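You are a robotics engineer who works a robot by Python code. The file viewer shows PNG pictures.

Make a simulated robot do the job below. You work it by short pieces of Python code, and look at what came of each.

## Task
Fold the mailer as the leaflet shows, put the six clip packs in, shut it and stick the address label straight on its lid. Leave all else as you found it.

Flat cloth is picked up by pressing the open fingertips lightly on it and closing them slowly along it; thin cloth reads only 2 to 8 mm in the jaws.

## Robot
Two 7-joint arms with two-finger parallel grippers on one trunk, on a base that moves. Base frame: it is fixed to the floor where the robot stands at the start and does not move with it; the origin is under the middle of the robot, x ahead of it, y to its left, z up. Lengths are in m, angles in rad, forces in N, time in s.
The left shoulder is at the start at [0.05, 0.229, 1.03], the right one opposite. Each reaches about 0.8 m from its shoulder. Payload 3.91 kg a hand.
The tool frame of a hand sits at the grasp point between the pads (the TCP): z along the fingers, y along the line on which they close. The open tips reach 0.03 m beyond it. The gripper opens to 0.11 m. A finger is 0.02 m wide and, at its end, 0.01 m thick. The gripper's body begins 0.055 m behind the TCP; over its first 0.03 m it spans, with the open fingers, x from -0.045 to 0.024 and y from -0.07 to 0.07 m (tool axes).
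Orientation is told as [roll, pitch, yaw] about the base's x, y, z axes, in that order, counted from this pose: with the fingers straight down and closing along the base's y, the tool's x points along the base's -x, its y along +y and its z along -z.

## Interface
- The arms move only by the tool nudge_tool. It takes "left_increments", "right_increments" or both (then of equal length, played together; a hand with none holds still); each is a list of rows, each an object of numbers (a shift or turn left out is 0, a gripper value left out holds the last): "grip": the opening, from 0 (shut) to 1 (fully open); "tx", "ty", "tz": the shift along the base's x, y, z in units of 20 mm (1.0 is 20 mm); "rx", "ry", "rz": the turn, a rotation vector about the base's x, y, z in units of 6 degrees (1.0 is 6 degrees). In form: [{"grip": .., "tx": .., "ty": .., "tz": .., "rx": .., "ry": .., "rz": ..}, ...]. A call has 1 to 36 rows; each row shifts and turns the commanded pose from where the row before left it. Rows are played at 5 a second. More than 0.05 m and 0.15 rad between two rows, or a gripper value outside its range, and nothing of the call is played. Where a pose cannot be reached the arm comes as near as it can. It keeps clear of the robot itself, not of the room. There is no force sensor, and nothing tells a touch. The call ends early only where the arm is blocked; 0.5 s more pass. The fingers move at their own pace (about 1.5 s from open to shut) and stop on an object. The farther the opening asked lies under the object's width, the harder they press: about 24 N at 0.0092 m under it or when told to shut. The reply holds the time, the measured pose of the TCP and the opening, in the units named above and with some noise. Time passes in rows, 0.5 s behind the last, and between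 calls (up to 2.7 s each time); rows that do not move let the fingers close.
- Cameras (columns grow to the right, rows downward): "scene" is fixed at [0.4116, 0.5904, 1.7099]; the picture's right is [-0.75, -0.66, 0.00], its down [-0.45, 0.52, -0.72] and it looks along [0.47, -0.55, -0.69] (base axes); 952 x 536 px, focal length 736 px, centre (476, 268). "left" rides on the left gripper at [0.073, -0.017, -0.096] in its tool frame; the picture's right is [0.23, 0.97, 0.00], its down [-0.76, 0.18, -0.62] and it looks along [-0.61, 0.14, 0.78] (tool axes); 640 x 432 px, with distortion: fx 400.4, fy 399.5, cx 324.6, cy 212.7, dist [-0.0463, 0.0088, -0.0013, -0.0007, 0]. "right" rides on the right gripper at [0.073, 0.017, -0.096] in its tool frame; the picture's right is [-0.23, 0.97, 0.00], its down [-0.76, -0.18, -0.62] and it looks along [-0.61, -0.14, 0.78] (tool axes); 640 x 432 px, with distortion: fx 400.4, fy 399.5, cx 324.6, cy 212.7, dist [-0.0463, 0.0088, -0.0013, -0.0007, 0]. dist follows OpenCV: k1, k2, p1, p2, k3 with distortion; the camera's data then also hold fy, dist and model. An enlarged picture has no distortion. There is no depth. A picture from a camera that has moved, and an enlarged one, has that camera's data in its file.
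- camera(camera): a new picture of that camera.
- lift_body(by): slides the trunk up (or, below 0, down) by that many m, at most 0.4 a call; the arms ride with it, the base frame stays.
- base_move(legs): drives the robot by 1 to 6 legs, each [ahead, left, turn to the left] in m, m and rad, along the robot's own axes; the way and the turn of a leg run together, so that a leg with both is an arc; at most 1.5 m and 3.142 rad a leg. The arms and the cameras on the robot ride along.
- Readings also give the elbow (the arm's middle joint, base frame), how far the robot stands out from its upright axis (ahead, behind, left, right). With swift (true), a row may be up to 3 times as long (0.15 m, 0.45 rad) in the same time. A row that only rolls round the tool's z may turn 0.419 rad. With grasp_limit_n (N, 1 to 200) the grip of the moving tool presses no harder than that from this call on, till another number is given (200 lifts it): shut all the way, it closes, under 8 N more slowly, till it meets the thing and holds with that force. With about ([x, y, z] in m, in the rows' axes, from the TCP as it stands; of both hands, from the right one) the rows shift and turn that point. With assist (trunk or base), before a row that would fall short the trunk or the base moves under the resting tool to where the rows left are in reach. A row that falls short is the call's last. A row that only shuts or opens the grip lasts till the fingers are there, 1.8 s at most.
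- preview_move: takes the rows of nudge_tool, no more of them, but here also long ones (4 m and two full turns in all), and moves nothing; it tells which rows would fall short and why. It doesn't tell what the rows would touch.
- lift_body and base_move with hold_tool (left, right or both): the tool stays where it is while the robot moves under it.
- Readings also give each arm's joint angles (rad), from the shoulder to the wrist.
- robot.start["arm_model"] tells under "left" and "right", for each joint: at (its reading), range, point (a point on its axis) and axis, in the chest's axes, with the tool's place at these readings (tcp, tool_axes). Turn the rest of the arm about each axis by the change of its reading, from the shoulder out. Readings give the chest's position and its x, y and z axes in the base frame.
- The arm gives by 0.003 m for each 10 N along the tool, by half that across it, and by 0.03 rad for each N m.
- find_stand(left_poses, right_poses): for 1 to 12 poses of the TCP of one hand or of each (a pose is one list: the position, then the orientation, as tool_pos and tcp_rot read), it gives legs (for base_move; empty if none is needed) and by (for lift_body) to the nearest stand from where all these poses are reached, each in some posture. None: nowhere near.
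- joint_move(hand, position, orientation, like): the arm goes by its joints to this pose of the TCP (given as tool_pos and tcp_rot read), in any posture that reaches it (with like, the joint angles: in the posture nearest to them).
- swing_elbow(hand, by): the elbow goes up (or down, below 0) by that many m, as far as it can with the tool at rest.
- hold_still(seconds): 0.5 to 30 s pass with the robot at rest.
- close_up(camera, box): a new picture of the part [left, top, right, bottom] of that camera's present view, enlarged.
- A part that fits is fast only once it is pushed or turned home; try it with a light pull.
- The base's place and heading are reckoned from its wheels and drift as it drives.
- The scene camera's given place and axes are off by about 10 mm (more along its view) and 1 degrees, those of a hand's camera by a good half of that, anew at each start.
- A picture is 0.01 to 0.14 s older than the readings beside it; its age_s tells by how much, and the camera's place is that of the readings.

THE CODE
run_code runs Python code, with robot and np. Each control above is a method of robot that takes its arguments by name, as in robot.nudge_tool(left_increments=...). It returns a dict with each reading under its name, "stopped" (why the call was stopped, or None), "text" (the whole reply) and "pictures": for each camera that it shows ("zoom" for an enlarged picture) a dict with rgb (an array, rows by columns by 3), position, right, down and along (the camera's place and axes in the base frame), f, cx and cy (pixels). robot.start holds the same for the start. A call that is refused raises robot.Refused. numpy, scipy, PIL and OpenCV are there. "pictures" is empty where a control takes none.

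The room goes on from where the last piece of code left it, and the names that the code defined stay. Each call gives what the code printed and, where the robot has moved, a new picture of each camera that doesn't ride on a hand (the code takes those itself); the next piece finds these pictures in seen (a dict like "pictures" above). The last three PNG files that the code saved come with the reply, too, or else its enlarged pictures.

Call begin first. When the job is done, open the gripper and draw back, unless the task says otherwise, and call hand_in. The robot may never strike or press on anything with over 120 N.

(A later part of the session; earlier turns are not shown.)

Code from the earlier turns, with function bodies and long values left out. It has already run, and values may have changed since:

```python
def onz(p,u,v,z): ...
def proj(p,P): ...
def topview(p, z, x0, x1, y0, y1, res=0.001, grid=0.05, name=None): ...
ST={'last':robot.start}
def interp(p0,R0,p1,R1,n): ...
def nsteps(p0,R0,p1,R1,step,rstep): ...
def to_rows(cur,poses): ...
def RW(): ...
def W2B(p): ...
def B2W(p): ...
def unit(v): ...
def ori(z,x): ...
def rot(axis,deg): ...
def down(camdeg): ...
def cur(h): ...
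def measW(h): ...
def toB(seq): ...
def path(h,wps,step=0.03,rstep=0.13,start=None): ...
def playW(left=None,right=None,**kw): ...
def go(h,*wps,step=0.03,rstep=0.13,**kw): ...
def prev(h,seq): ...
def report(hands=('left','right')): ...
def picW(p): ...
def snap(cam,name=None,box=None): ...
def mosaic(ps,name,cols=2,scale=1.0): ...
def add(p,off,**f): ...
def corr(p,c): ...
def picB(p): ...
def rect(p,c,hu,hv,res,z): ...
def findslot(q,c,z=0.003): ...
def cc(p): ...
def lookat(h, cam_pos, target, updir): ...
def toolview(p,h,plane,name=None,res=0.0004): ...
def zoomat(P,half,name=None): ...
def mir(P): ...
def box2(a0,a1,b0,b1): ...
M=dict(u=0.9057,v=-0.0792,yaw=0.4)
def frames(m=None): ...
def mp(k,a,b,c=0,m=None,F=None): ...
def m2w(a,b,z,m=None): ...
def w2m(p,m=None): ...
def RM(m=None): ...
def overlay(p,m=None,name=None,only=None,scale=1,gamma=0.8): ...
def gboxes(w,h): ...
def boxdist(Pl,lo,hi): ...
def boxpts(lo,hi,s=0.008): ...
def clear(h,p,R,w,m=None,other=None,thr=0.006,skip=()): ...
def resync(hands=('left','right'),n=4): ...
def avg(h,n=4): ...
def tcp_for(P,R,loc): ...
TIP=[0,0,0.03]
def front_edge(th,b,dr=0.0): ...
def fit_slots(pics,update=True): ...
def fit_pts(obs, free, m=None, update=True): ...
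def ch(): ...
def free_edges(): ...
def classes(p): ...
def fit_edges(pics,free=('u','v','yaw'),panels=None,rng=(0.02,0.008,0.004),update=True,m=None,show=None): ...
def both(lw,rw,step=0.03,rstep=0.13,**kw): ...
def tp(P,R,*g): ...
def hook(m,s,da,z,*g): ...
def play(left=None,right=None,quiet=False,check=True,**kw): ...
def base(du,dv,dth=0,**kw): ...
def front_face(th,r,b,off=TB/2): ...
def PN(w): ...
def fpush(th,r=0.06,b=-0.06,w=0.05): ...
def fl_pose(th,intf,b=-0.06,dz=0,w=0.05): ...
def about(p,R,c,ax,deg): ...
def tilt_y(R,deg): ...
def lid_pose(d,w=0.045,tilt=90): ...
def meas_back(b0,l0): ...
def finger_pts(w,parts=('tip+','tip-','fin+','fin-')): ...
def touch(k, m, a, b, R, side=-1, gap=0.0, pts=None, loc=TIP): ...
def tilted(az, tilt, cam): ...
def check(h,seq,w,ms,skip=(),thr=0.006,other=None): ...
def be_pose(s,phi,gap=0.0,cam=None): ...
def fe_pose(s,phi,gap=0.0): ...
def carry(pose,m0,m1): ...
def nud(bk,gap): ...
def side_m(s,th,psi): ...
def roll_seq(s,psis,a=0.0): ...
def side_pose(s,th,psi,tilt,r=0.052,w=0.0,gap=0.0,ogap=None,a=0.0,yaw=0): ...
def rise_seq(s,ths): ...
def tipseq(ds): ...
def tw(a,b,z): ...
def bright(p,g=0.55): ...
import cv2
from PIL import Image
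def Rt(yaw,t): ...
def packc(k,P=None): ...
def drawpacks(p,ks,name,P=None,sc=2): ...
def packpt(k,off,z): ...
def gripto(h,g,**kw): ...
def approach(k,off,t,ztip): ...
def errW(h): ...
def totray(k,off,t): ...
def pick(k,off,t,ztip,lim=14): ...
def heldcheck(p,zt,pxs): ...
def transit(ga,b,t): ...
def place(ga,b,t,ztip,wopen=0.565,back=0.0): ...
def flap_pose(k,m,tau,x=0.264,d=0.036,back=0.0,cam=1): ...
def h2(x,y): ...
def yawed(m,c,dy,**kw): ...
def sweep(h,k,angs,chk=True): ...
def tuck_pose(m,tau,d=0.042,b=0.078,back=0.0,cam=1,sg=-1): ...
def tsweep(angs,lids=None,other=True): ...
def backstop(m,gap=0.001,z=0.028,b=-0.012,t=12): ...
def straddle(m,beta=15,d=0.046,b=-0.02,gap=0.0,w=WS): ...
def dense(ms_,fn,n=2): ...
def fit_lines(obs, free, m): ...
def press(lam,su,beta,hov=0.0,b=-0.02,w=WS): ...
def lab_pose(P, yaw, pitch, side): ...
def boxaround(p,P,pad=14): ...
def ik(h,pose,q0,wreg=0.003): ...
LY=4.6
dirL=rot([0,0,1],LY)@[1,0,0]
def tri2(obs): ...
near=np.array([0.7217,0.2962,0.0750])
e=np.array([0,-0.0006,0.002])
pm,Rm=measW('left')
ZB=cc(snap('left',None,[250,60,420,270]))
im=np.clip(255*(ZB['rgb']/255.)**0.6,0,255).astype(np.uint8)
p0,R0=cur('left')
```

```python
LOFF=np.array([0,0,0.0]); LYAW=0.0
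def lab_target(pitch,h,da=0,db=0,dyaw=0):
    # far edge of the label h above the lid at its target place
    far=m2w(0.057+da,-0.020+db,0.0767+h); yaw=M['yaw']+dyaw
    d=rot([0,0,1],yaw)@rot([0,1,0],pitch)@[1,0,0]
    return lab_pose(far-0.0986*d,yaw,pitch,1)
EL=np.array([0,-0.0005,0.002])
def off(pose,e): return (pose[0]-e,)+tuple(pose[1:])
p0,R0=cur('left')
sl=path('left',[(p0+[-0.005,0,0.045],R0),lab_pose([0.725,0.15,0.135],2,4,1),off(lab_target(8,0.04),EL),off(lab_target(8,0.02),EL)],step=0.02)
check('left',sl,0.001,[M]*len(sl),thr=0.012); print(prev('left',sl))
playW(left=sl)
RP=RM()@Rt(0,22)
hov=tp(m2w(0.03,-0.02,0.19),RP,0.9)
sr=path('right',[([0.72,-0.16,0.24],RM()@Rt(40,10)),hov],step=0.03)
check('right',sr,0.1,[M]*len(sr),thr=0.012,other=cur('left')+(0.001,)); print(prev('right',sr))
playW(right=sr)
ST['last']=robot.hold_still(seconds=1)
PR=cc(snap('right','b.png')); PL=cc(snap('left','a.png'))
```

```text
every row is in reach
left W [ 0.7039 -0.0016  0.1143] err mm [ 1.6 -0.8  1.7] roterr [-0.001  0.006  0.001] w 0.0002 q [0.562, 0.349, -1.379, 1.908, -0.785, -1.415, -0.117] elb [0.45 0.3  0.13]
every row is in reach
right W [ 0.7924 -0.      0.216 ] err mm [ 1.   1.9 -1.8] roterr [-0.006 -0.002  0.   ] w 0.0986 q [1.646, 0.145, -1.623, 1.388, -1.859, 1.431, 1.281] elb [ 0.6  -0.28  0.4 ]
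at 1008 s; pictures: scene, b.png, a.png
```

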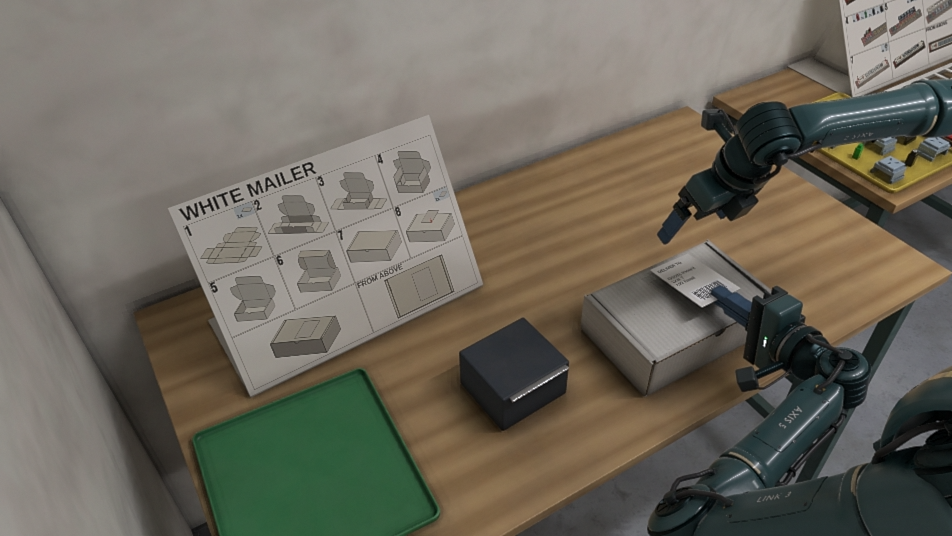

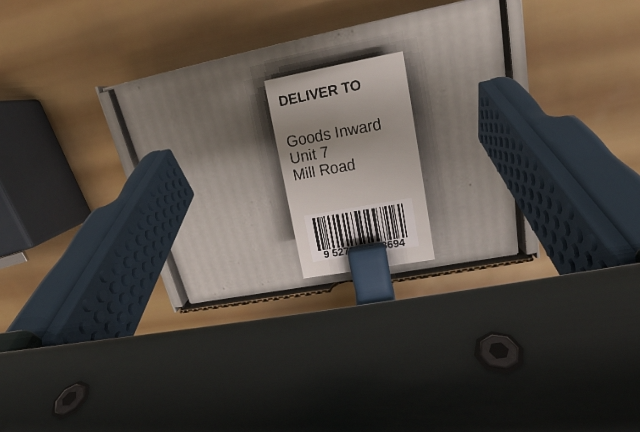

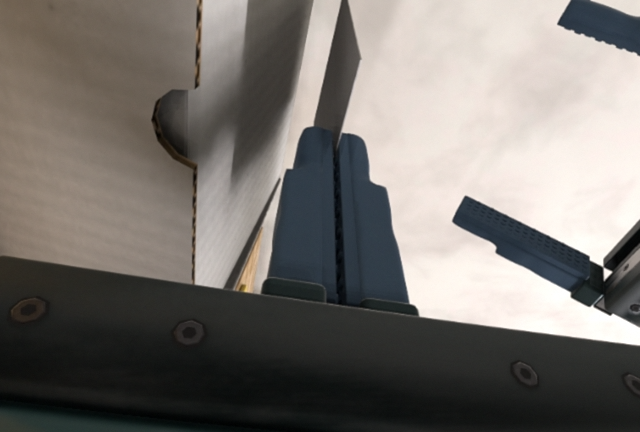

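```python
go('right',tp(m2w(0.025,-0.012,0.225),RM()@Rt(-10,26),1.0))
ST['last']=robot.hold_still(seconds=1)
PR=cc(snap('right'))
Image.fromarray(cv2.resize(bright(PR['rgb']) if False else PR['rgb'],None,fx=2,fy=2,interpolation=cv2.INTER_CUBIC)).save('a.png')
ZS=cc(snap('scene','c.png',[570,230,800,400]))
ZL=cc(snap('left','b.png',[270,0,410,150]))
```

```text
right W [0.7852 0.0098 0.2507] err mm [ 0.4  1.4 -1.3] roterr [-0.002  0.     0.002] w 0.1098 q [1.712, 0.091, -1.611, 1.389, -1.878, 1.531, 1.491] elb [ 0.6  -0.26  0.42]
at 1010 s; pictures: scene, a.png, c.png, b.png
```

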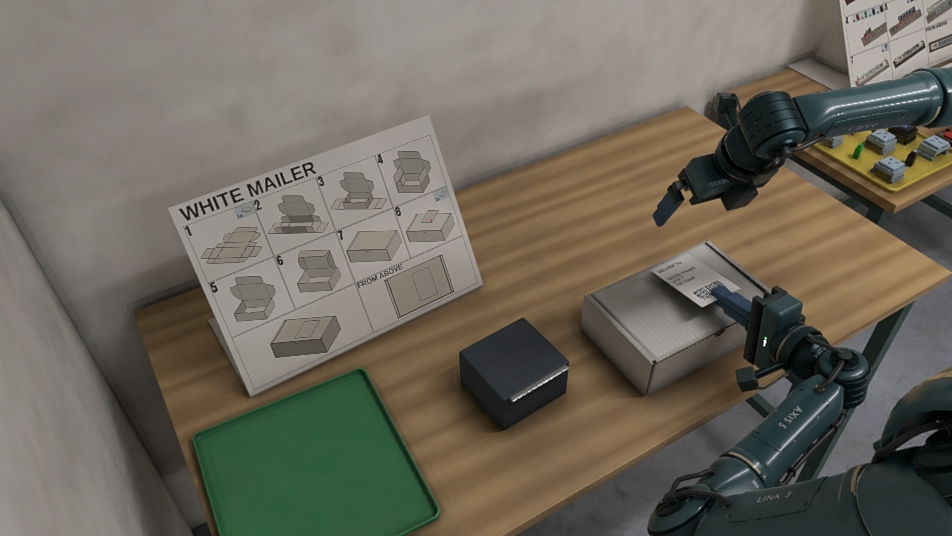

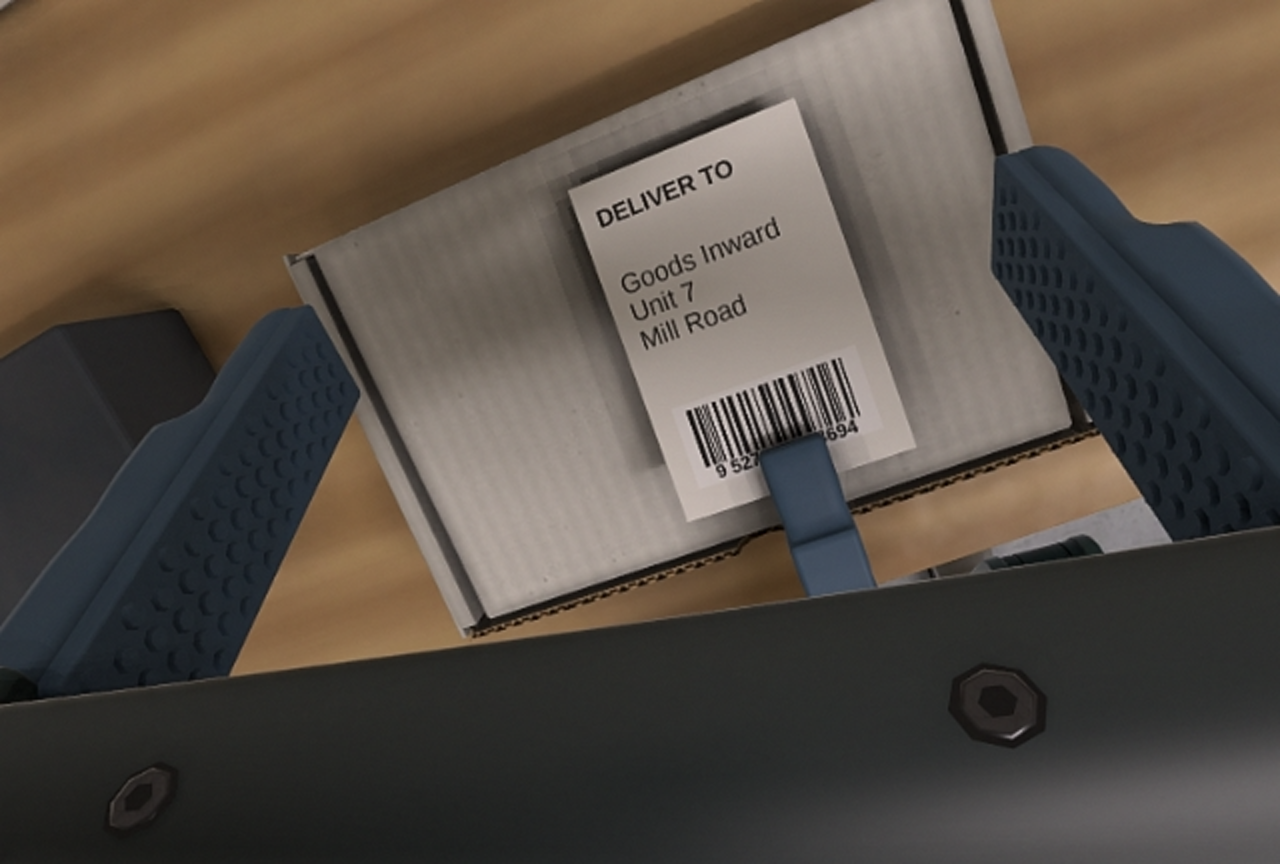

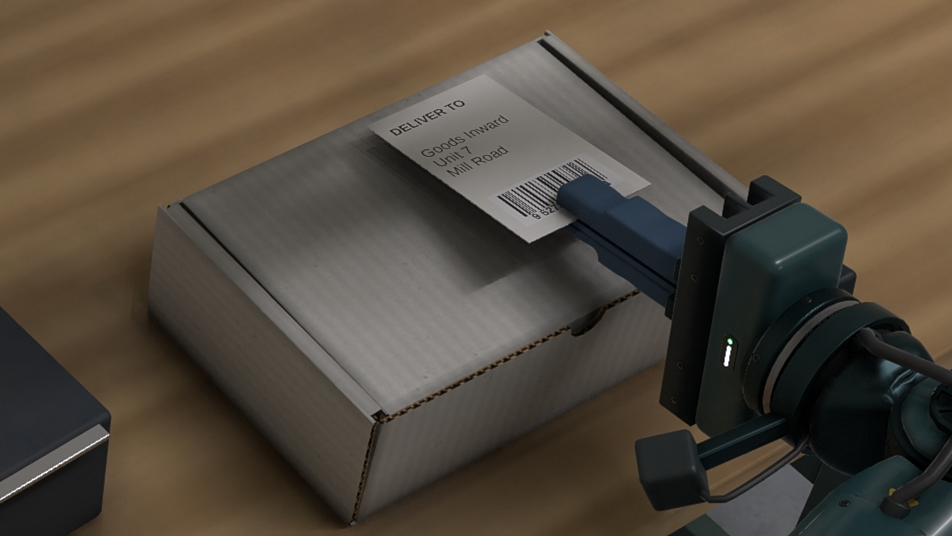

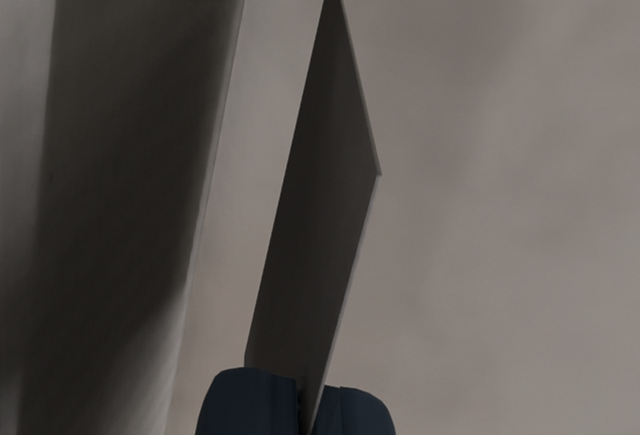

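```python
lr=[(568,190),(794,98),(917,446),(688,521)]; ls_=[(369,125),(486,74),(652,184),(529,243)]
LCs=[]
for a_,b_ in zip(lr,ls_):
    X,e_=tri2([(PR,h2(*a_)),(ZS,b_)]); LCs.append(X); print('lab',np.round(w2m(X),4),e_)
LCs=np.array(LCs)
for nm,a_,b_ in [('outL back',(283,256),(158,206)),('outL front',(465,636),(375,421)),('lid BL',(315,256),(182,202)),('lid FL',(492,617),(386,413))]:
    X,e_=tri2([(PR,h2(*a_)),(ZS,b_)]); print(nm,np.round(w2m(X),4),e_)
for px,z_ in [((315,256),0.077),((492,617),0.0745),((1071,427),0.0745),((948,0),0.077),((995,152),0.076),((876,0),0.077)]: print(px,np.round(w2m(onz(PR,*h2(*px),z_)),4))
pm,Rm=measW('left'); tip=pm+Rm@TIP
pred=np.array([tip+Rm@[sx*0.038,0,sz] for sx,sz in [(1,0.0986),(-1,0.0986),(-1,-0.0154),(1,-0.0154)]]); print(np.round(w2m(pred),4))
for px,P in zip(lr,pred): print(np.round(w2m(onz(PR,*h2(*px),P[2])),4))
print('far-right corner, left cam',proj(ZL,pred))
```

```text
lab [0.0583 0.0185 0.0952] [1.06, 1.06]
lab [ 0.0575 -0.057   0.0946] [1.12, 1.12]
lab [-0.0547 -0.0567  0.1102] [0.92, 0.92]
lab [-0.054   0.0195  0.1104] [0.84, 0.84]
outL back [0.0797 0.1294 0.0764] [0.24, 0.24]
outL front [-0.0812  0.1273  0.0772] [0.8, 0.8]
lid BL [0.0753 0.1178 0.0768] [0.04, 0.04]
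lid FL [-0.0781  0.1162  0.0723] [0.15, 0.15]
(315, 256) [0.0752 0.1176 0.077 ]
(492, 617) [-0.0775  0.115   0.0745]
(1071, 427) [-0.0774 -0.1121  0.0745]
(948, 0) [ 0.0701 -0.1126  0.077 ]
(995, 152) [ 0.0207 -0.1131  0.076 ]
(876, 0) [ 0.0786 -0.092   0.077 ]
[[ 0.0587  0.0172  0.0954]
 [ 0.0586 -0.0588  0.0955]
 [-0.0541 -0.0586  0.1123]
 [-0.054   0.0174  0.1122]]
[0.0591 0.0191 0.0954]
[ 0.0583 -0.0562  0.0955]
[-0.0534 -0.0557  0.1123]
[-0.0528  0.0198  0.1122]
far-right corner, left cam [[337.8616 -34.6396]
 [249.5538 354.3143]
 [231.8973 726.2027]
 [383.1583 183.6986]]
at 1010 s; pictures: none, as the robot has not moved
```

```python
COR=dict(da=-0.0018,db=0.0,dyaw=0.25)
go('left',off(lab_target(8,0.012,**COR),EL),off(lab_target(8,0.007,**COR),EL),off(lab_target(8,0.004,**COR),EL),step=0.01)
def rtip(a,b,z,t=20):
    R=RM()@Rt(0,t); return (tcp_for(m2w(a,b,z),R,[-0.0105,0,0.03]),R)
sr=path('right',[rtip(0.047,-0.019,0.14)+(0.36,),rtip(0.047,-0.019,0.10),rtip(0.047,-0.019,0.092)],step=0.02)
check('right',sr,0.04,[M]*len(sr),thr=0.008,other=cur('left')+(0.001,))
playW(right=sr)
ST['last']=robot.hold_still(seconds=1); report()
pm,Rm=measW('left'); tip=pm+Rm@TIP
pred=np.array([tip+Rm@[sx*0.038,0,sz] for sx,sz in [(1,0.0986),(-1,0.0986),(-1,-0.0154),(1,-0.0154)]]); print(np.round(w2m(pred),4))
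PR=cc(snap('right','a.png'))
ZS=cc(snap('scene','c.png',[570,230,800,400]))
ZL=cc(snap('left','b.png',[250,0,410,170]))
```

```text
left W [ 0.702  -0.0022  0.0993] err mm [ 1.5 -0.9  2.7] roterr [0.    0.009 0.003] w 0.0002 q [0.545, 0.339, -1.388, 1.874, -0.812, -1.412, -0.091] elb [0.45 0.29 0.12]
right W [0.8208 0.0004 0.1242] err mm [1.5 1.6 0.4] roterr [-0.001  0.002  0.004] w 0.0553 q [1.485, 0.084, -1.691, 1.182, -1.927, 1.278, 1.185] elb [ 0.6  -0.26  0.35]
left W [ 0.7017 -0.0035  0.0973] err mm [ 1.2 -2.2  0.7] roterr [0.    0.009 0.003] w 0.0002 q [0.545, 0.339, -1.388, 1.873, -0.813, -1.412, -0.089] elb [0.45 0.29 0.12]
right W [0.8207 0.0003 0.1242] err mm [1.4 1.4 0.4] roterr [-0.001  0.002  0.004] w 0.0398 q [1.485, 0.084, -1.691, 1.182, -1.927, 1.278, 1.187] elb [ 0.61 -0.26  0.35]
[[ 0.056   0.0167  0.0782]
 [ 0.0565 -0.0593  0.0782]
 [-0.0562 -0.0601  0.0951]
 [-0.0568  0.0159  0.0951]]
at 1014 s; pictures: scene, a.png, c.png, b.png
```

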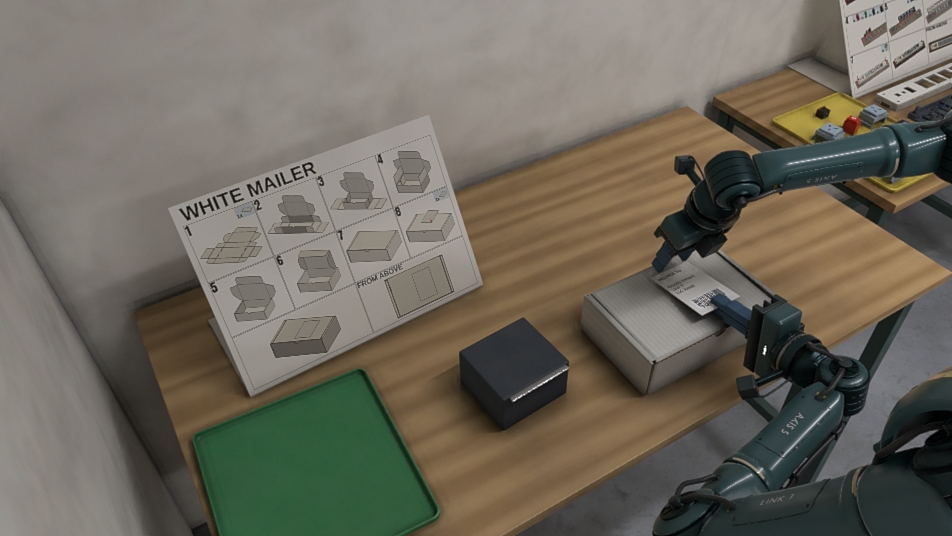

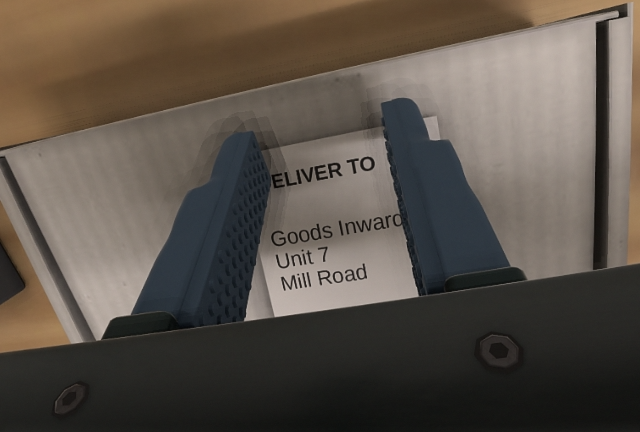

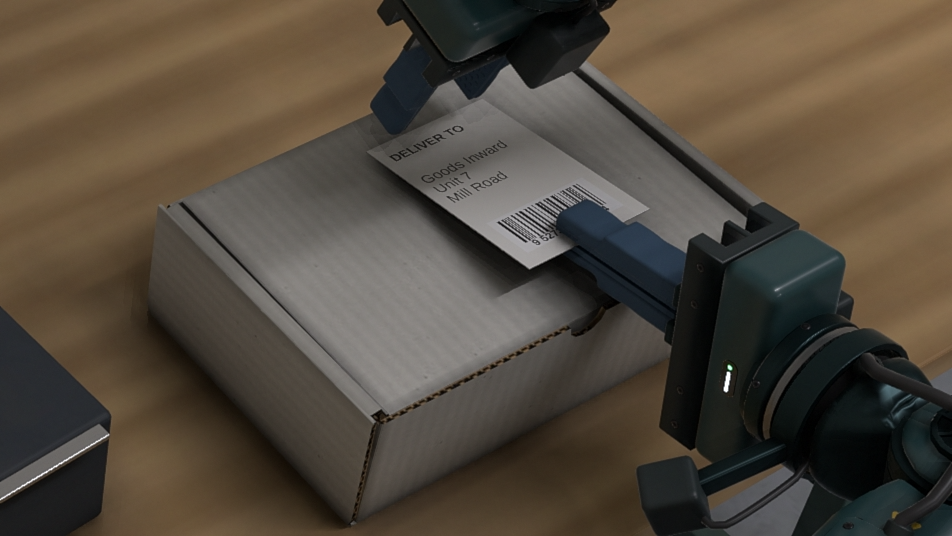

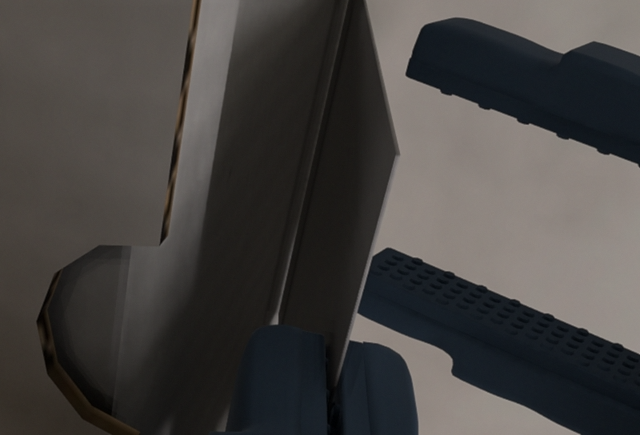

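```python
for nm,px,z_ in [('lab FR',(436,116),0.078),('lid BR',(597,22),0.077),('lid R',(594,262),0.076),('lid BL',(5,156),0.077),('lid L',(96,338),0.0755),('outR back',(632,2),0.078)]: print(nm,np.round(w2m(onz(PR,*px,z_)),4))
for px,P in zip([(367,151),(485,98),(650,208),(528,269)],pred): print(np.round(w2m(onz(ZS,*px,P[2])),4))
for nm,px,z_ in [('outL back',(158,206),0.0783),('outL front',(375,421),0.0783),('lid BL',(182,202),0.077),('lid FL',(386,413),0.0735)]: print(nm,np.round(w2m(onz(ZS,*px,z_)),4))
print(tri2([(PR,(436,116)),(ZS,(485,98))]))
```

```text
lab FR [ 0.0558 -0.0578  0.078 ]
lid BR [ 0.0762 -0.1144  0.077 ]
lid R [-0.0148 -0.1139  0.076 ]
lid BL [0.0754 0.1183 0.077 ]
lid L [-0.0187  0.1163  0.0755]
outR back [ 0.0802 -0.1251  0.078 ]
[0.0557 0.0177 0.0782]
[ 0.0552 -0.0595  0.0782]
[-0.0571 -0.0589  0.0951]
[-0.0575  0.0183  0.0951]
outL back [0.078  0.1306 0.0783]
outL front [-0.0825  0.1275  0.0783]
lid BL [0.0752 0.1179 0.077 ]
lid FL [-0.0787  0.1171  0.0735]
(array([ 0.8276, -0.0406,  0.0786]), [0.86, 0.86])
at 1014 s; pictures: none, as the robot has not moved
```

```python
COR['db']=0.001
go('left',off(lab_target(8,0.0035,**COR),EL),off(lab_target(8,0.002,**COR),EL),step=0.01)
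ER=np.array([0.0012,0.0012,0.0004])
go('right',off(rtip(0.048,-0.020,0.085),ER),off(rtip(0.048,-0.020,0.081),ER),off(rtip(0.048,-0.020,0.078),ER),off(rtip(0.048,-0.020,0.0765),ER),step=0.01)
ST['last']=robot.hold_still(seconds=1); report()
PR=cc(snap('right','a.png'))
ZS=cc(snap('scene','c.png',[570,230,800,400]))
ZL=cc(snap('left','b.png',[250,0,410,170]))
```

```text
left W [ 0.7028 -0.0013  0.0958] err mm [ 2.3 -1.   1.2] roterr [0.    0.009 0.003] w 0.0003 q [0.541, 0.342, -1.389, 1.871, -0.817, -1.407, -0.084] elb [0.45 0.29 0.12]
right W [ 0.8186 -0.0025  0.1126] err mm [-0.5  0.9  4.7] roterr [-0.001 -0.001  0.002] w 0.0398 q [1.464, 0.087, -1.703, 1.18, -1.946, 1.257, 1.194] elb [ 0.61 -0.26  0.34]
left W [ 0.7028 -0.0012  0.0958] err mm [ 2.3 -0.9  1.2] roterr [0.    0.009 0.003] w 0.0003 q [0.541, 0.342, -1.389, 1.871, -0.817, -1.407, -0.084] elb [0.45 0.29 0.12]
right W [ 0.8185 -0.0024  0.1126] err mm [-0.5  0.9  4.7] roterr [0.    0.    0.004] w 0.0398 q [1.464, 0.087, -1.703, 1.18, -1.946, 1.255, 1.192] elb [ 0.61 -0.26  0.34]
at 1017 s; pictures: scene, a.png, c.png, b.png
```

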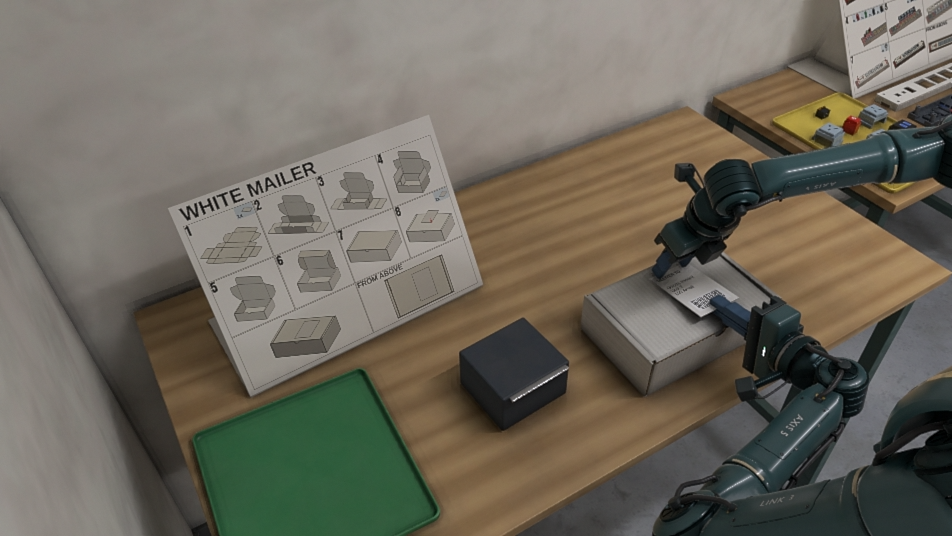

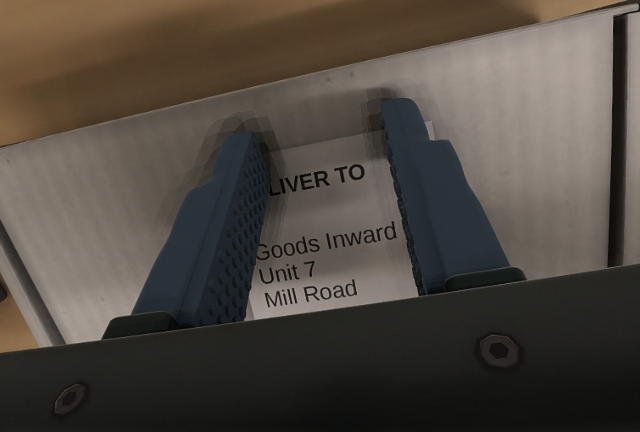

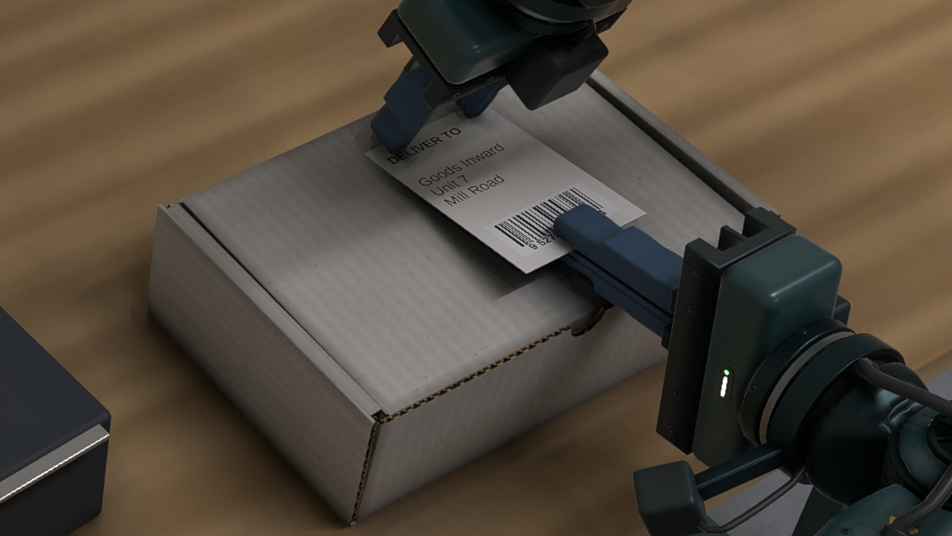

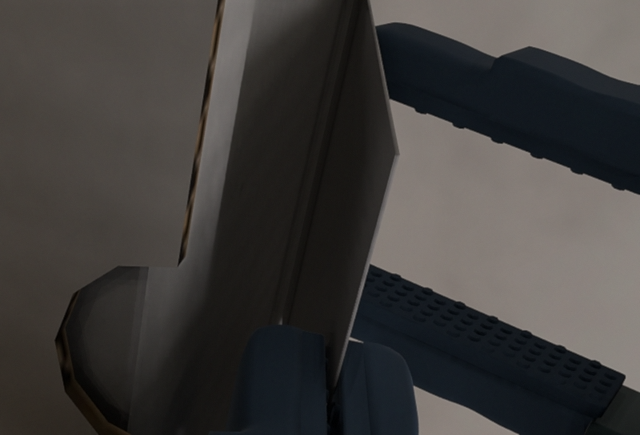

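```python
gripto('left',0.05)
ZS=cc(snap('scene','b.png',[570,230,800,400]))
p0,R0=cur('left'); ax=R0[:,2]
go('left',*[(p0-ax*d,R0) for d in [0.003,0.007,0.011,0.015,0.019,0.024,0.03]],step=0.01)
ST['last']=robot.hold_still(seconds=1); report()
ZS=cc(snap('scene','c.png',[570,230,800,400]))
ZL=cc(snap('left','a.png',[250,0,410,170]))
```

```text
left W [ 0.7025 -0.0013  0.096 ] err mm [ 2.  -1.   1.4] roterr [0.    0.009 0.003] w 0.005 q [0.541, 0.342, -1.389, 1.871, -0.817, -1.408, -0.084] elb [0.45 0.29 0.12]
left W [ 0.6698 -0.0014  0.1004] err mm [-1.  -1.2  1.6] roterr [0.    0.009 0.003] w 0.0049 q [0.501, 0.356, -1.429, 1.946, -0.866, -1.475, -0.099] elb [0.44 0.3  0.12]
left W [ 0.6718 -0.0003  0.0994] err mm [ 1.  -0.1  0.6] roterr [0.    0.009 0.003] w 0.0049 q [0.501, 0.356, -1.429, 1.944, -0.866, -1.473, -0.098] elb [0.44 0.3  0.12]
right W [ 0.8198 -0.0013  0.1098] err mm [0.8 2.1 1.9] roterr [0.001 0.003 0.004] w 0.0398 q [1.457, 0.086, -1.707, 1.175, -1.948, 1.25, 1.192] elb [ 0.6  -0.26  0.34]
at 1020 s; pictures: scene, b.png, c.png, a.png
```

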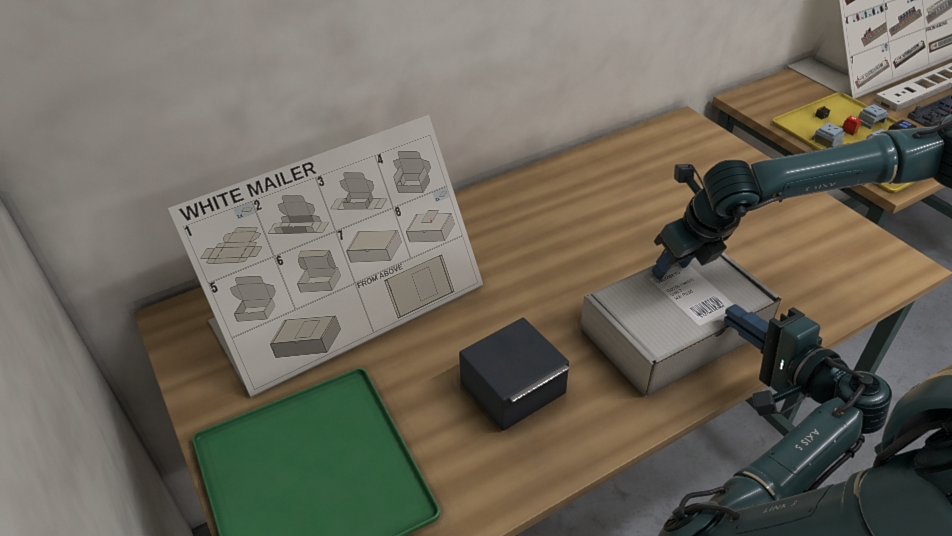

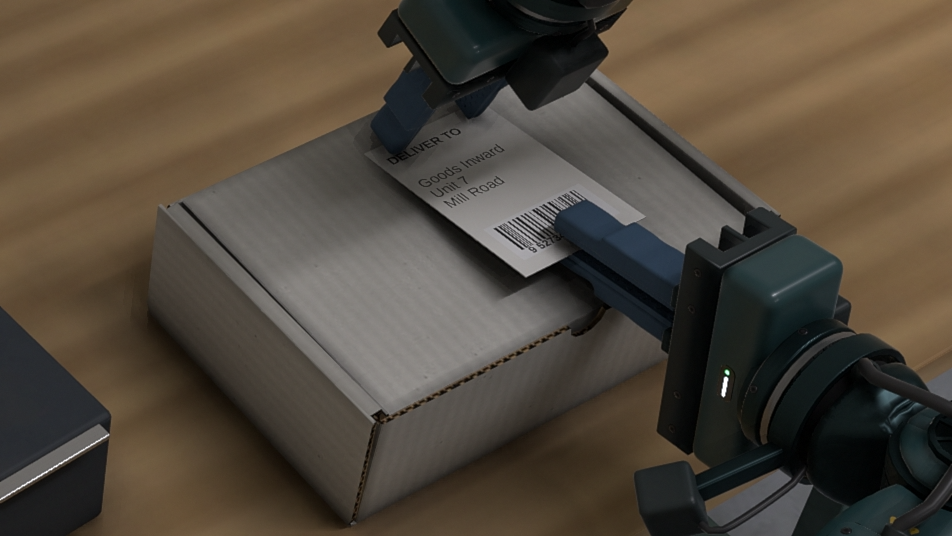

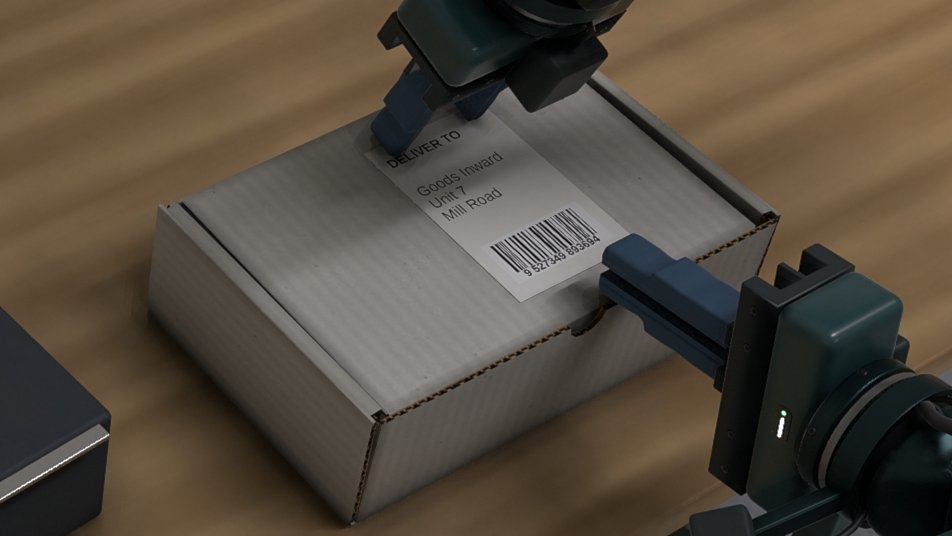

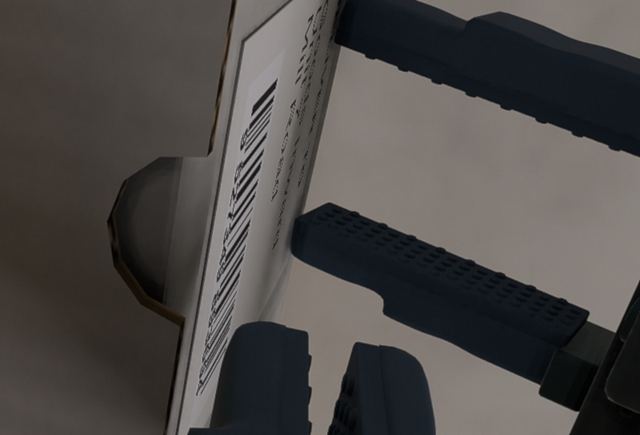

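```python
p0,R0=cur('left')
go('left',(p0+[-0.015,0,0.015],R0),(p0+[-0.015,0.12,0.05],R0),lab_pose([0.70,0.25,0.16],0,8,1)+(0.5,),step=0.025)
p0,R0=cur('right')
go('right',(p0+[0,0,0.004],R0),(p0+[0,0,0.02],R0),step=0.01)
VIEW=tp(m2w(0.03,-0.005,0.24),RM()@Rt(10,26),1.0)
go('right',VIEW)
ST['last']=robot.hold_still(seconds=1)
PR=cc(snap('right'))
Image.fromarray(cv2.resize(PR['rgb'],None,fx=2,fy=2,interpolation=cv2.INTER_CUBIC)).save('a.png')
topview(PR,0.076,0.68,0.87,-0.13,0.16,0.0003,None,'b.png')
ZS=cc(snap('scene','c.png',[570,230,800,400]))
```

```text
left W [0.6697 0.2482 0.1663] err mm [-0.6 -1.8  2.1] roterr [-0.001  0.009  0.002] w 0.0549 q [0.48, 1.285, -1.23, 2.367, -0.695, -1.112, 0.236] elb [0.35 0.5  0.29]
right W [ 0.8198 -0.002   0.1282] err mm [0.7 1.3 0.3] roterr [0.001 0.003 0.004] w 0.04 q [1.487, 0.091, -1.689, 1.189, -1.927, 1.279, 1.187] elb [ 0.6  -0.26  0.35]
right W [0.7891 0.01   0.2683] err mm [-0.7 -0.8  1.3] roterr [ 0.003  0.003 -0.002] w 0.1101 q [1.707, 0.178, -1.562, 1.449, -1.848, 1.417, 1.134] elb [ 0.6  -0.29  0.42]
at 1027 s; pictures: scene, a.png, b.png, c.png
```

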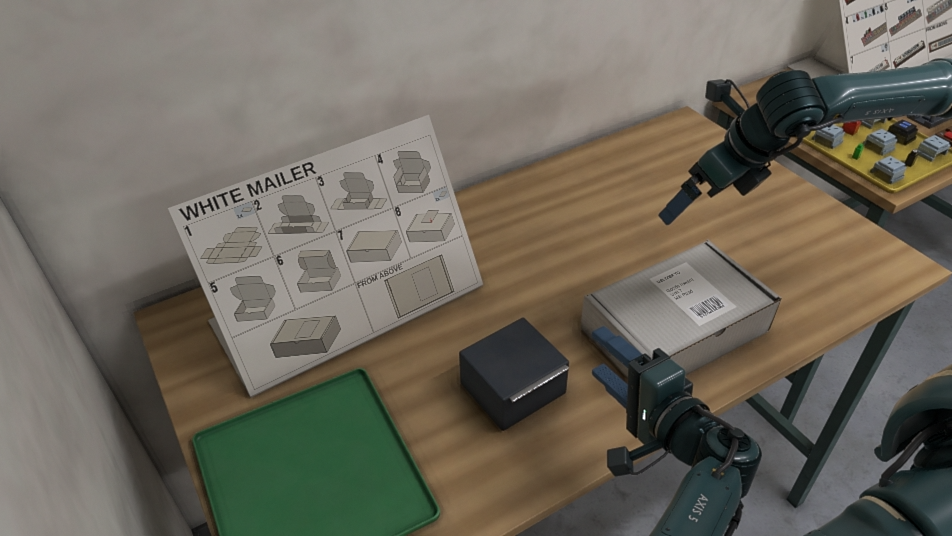

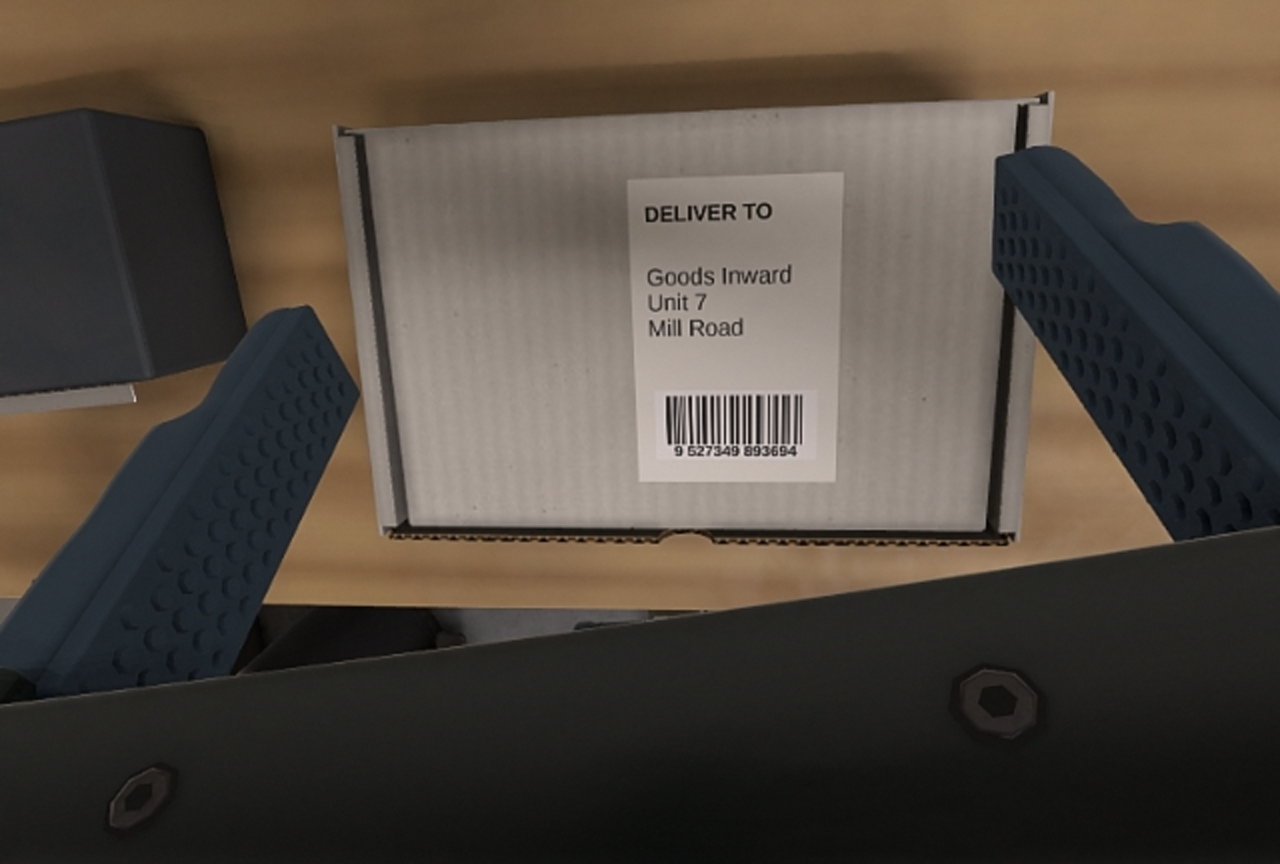

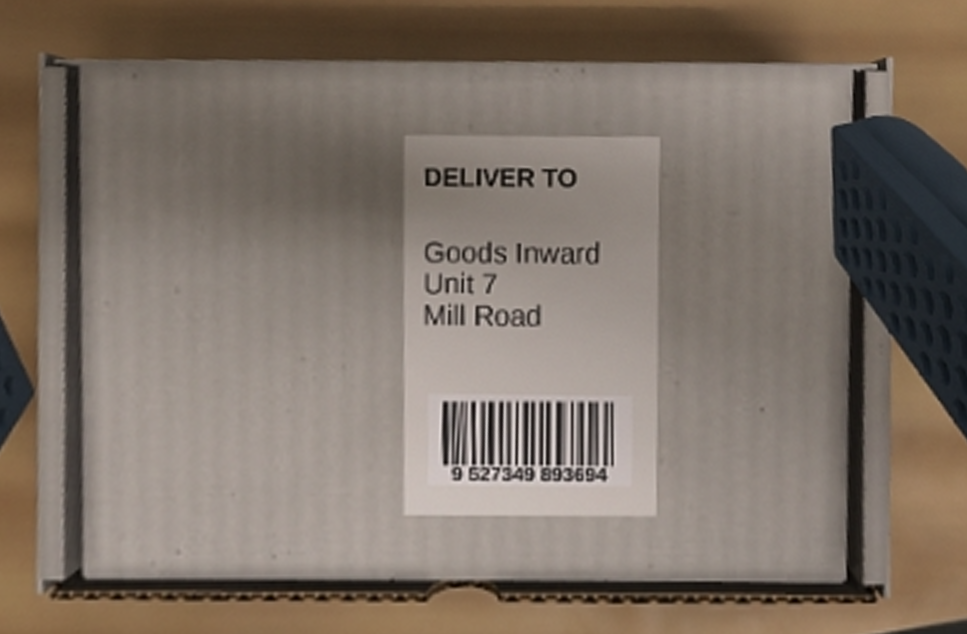

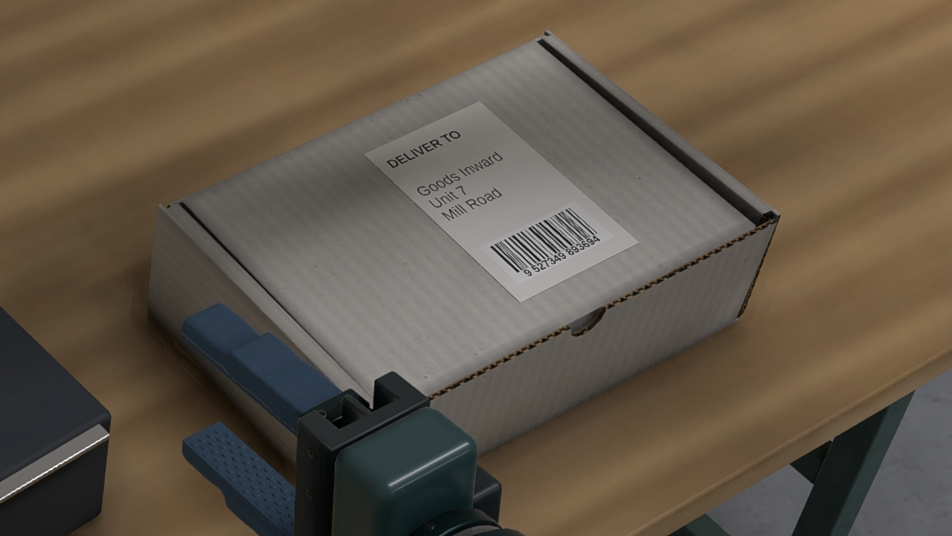

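```python
RV=RM()@down(0)
def zsurf(a): return 0.0783-(0.048-a)*0.022
def dab(a,b,dep=0.0035):
    z=zsurf(a)
    go('right',off(tp(m2w(a,b,z+0.008),RV),ER),off(tp(m2w(a,b,z+0.002),RV),ER),off(tp(m2w(a,b,z-0.001),RV),ER),*[off(tp(m2w(a,b,z-dep),RV),ER)]*4,step=0.02,quiet=True)
    pm,Rm=measW('right'); print(a,b,'tip z',round((pm+Rm@TIP)[2],4),'blocked mm',round((pm[2]-cur('right')[0][2])*1000,1))
    go('right',off(tp(m2w(a,b,z+0.002),RV),ER),off(tp(m2w(a,b,z+0.009),RV),ER),quiet=True)
seq=path('right',[tp(m2w(0.0,-0.02,0.14),RV,0.0),tp(m2w(0.0,-0.02,0.10),RV)],step=0.02)
print(prev('right',seq+[tp(m2w(0.045,-0.02,0.075),RV),tp(m2w(-0.045,-0.02,0.075),RV)]))
playW(right=seq); gripto('right',0.02)
dab(0.0,-0.020)
ZS=cc(snap('scene','c.png',[570,230,800,400]))
```

```text
every row is in reach
right W [0.7734 0.0002 0.1292] err mm [ 0.7  2.  -0.8] roterr [0.    0.003 0.004] w 0.0617 q [1.463, 0.056, -1.604, 1.087, -1.646, 1.487, 1.045] elb [ 0.61 -0.25  0.35]
right W [0.7731 0.0003 0.1289] err mm [ 0.5  2.1 -1.1] roterr [0.    0.003 0.004] w 0.0051 q [1.463, 0.056, -1.604, 1.087, -1.646, 1.487, 1.045] elb [ 0.61 -0.25  0.35]
0.0 -0.02 tip z 0.0768 blocked mm 3.5
at 1034 s; pictures: scene, c.png
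```

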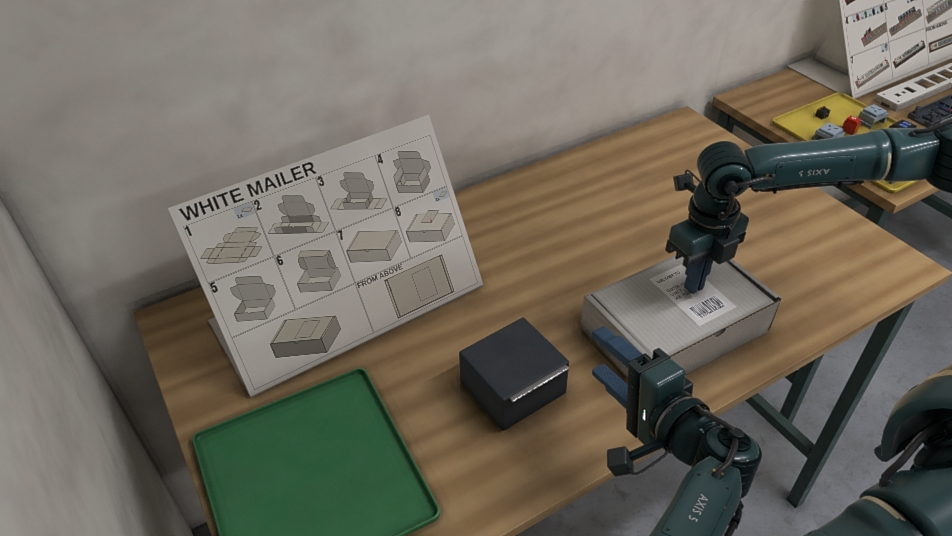

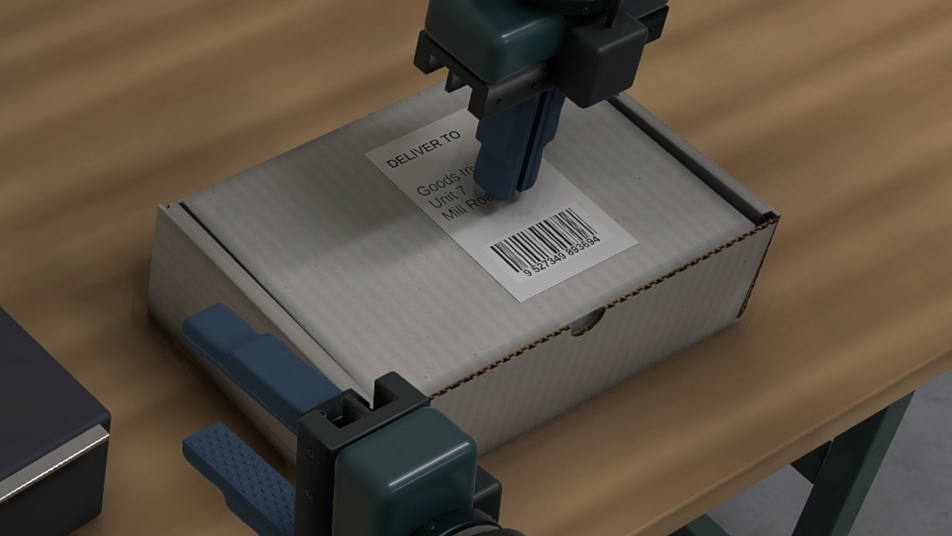

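```python
for a in [0.022,0.043,-0.022,-0.043]: dab(a,-0.020)
gripto('right',0.42)
for a in [-0.043,-0.022,0.0,0.022,0.043]: dab(a,-0.020)
ZS=cc(snap('scene','c.png',[570,230,800,400]))
```

```text
0.022 -0.02 tip z 0.0776 blocked mm 3.8
0.043 -0.02 tip z 0.0772 blocked mm 2.9
-0.022 -0.02 tip z 0.0761 blocked mm 3.2
-0.043 -0.02 tip z 0.0755 blocked mm 3.1
right W [ 0.7291 -0.0019  0.1158] err mm [0.6 0.7 0.9] roterr [ 0.003 -0.002  0.002] w 0.0459 q [1.463, 0.136, -1.651, 1.33, -1.655, 1.452, 1.213] elb [ 0.6  -0.27  0.34]
-0.043 -0.02 tip z 0.0751 blocked mm 2.7
-0.022 -0.02 tip z 0.0754 blocked mm 2.5
0.0 -0.02 tip z 0.0769 blocked mm 3.6
0.022 -0.02 tip z 0.0776 blocked mm 3.8
0.043 -0.02 tip z 0.0782 blocked mm 3.9
at 1057 s; pictures: scene, c.png
```

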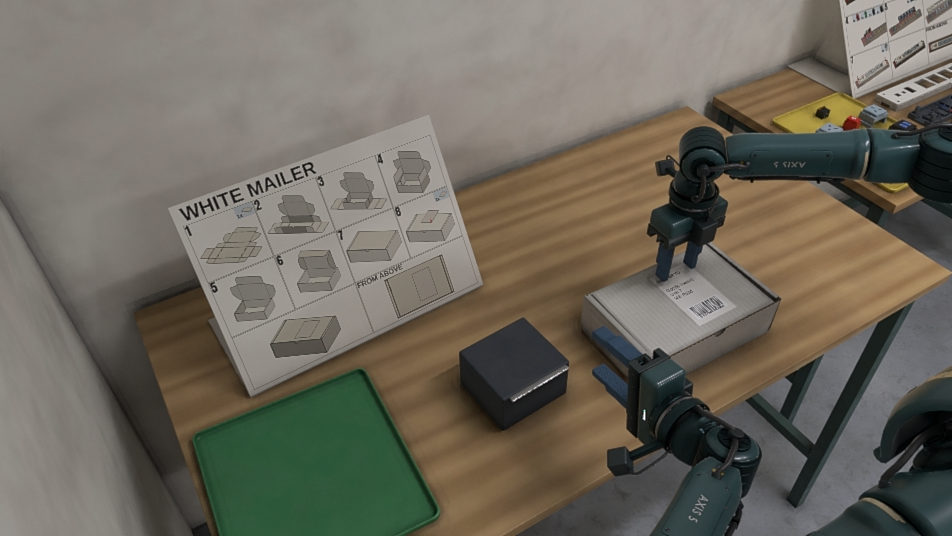

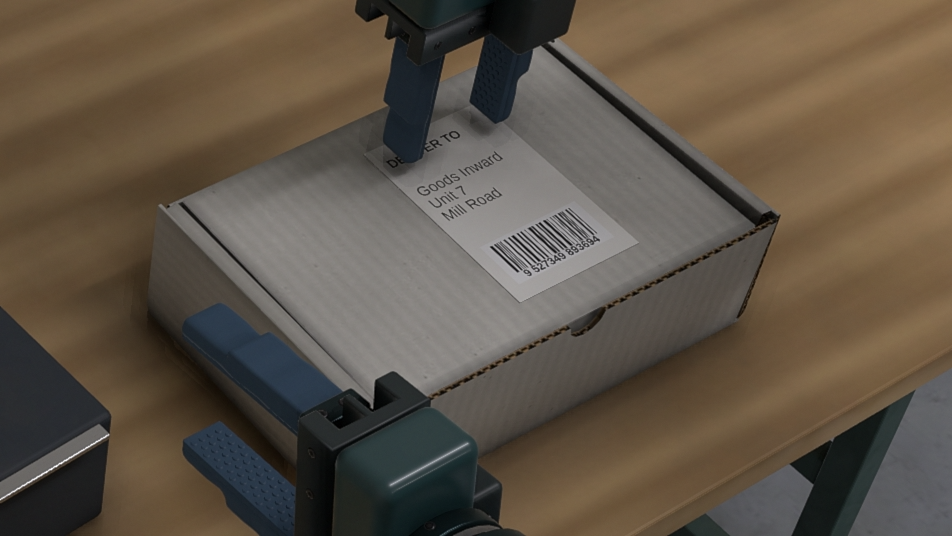

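```python
go('right',off(tp(m2w(-0.01,-0.02,0.088),RV),ER),quiet=True)
S0=cc(snap('scene','a.png',[600,235,790,380]))
z=zsurf(-0.01)
go('right',off(tp(m2w(-0.01,-0.02,z+0.002),RV),ER),*[off(tp(m2w(-0.01,-0.02,z-0.0025),RV),ER)]*3,*[off(tp(m2w(-0.01+d,-0.02,z-0.0025),RV),ER) for d in [0.002,0.004,0.006,0.008,0.009,0.009]],step=0.02)
go('right',off(tp(m2w(-0.001,-0.02,z+0.002),RV),ER),off(tp(m2w(-0.001,-0.02,0.09),RV),ER),off(tp(m2w(-0.01,-0.02,0.088),RV),ER),quiet=True)
S1=cc(snap('scene','b.png',[600,235,790,380]))
d=np.abs(S1['rgb'].astype(int)-S0['rgb'].astype(int)).sum(2); Image.fromarray(np.clip(d*2,0,255).astype(np.uint8)).save('c.png')
```

```text
right W [ 0.7695 -0.0004  0.1074] err mm [-1.   2.6  3.3] roterr [ 0.001 -0.     0.004] w 0.0459 q [1.445, 0.056, -1.646, 1.087, -1.644, 1.438, 1.051] elb [ 0.61 -0.25  0.34]
at 1061 s; pictures: scene, a.png, b.png, c.png
```

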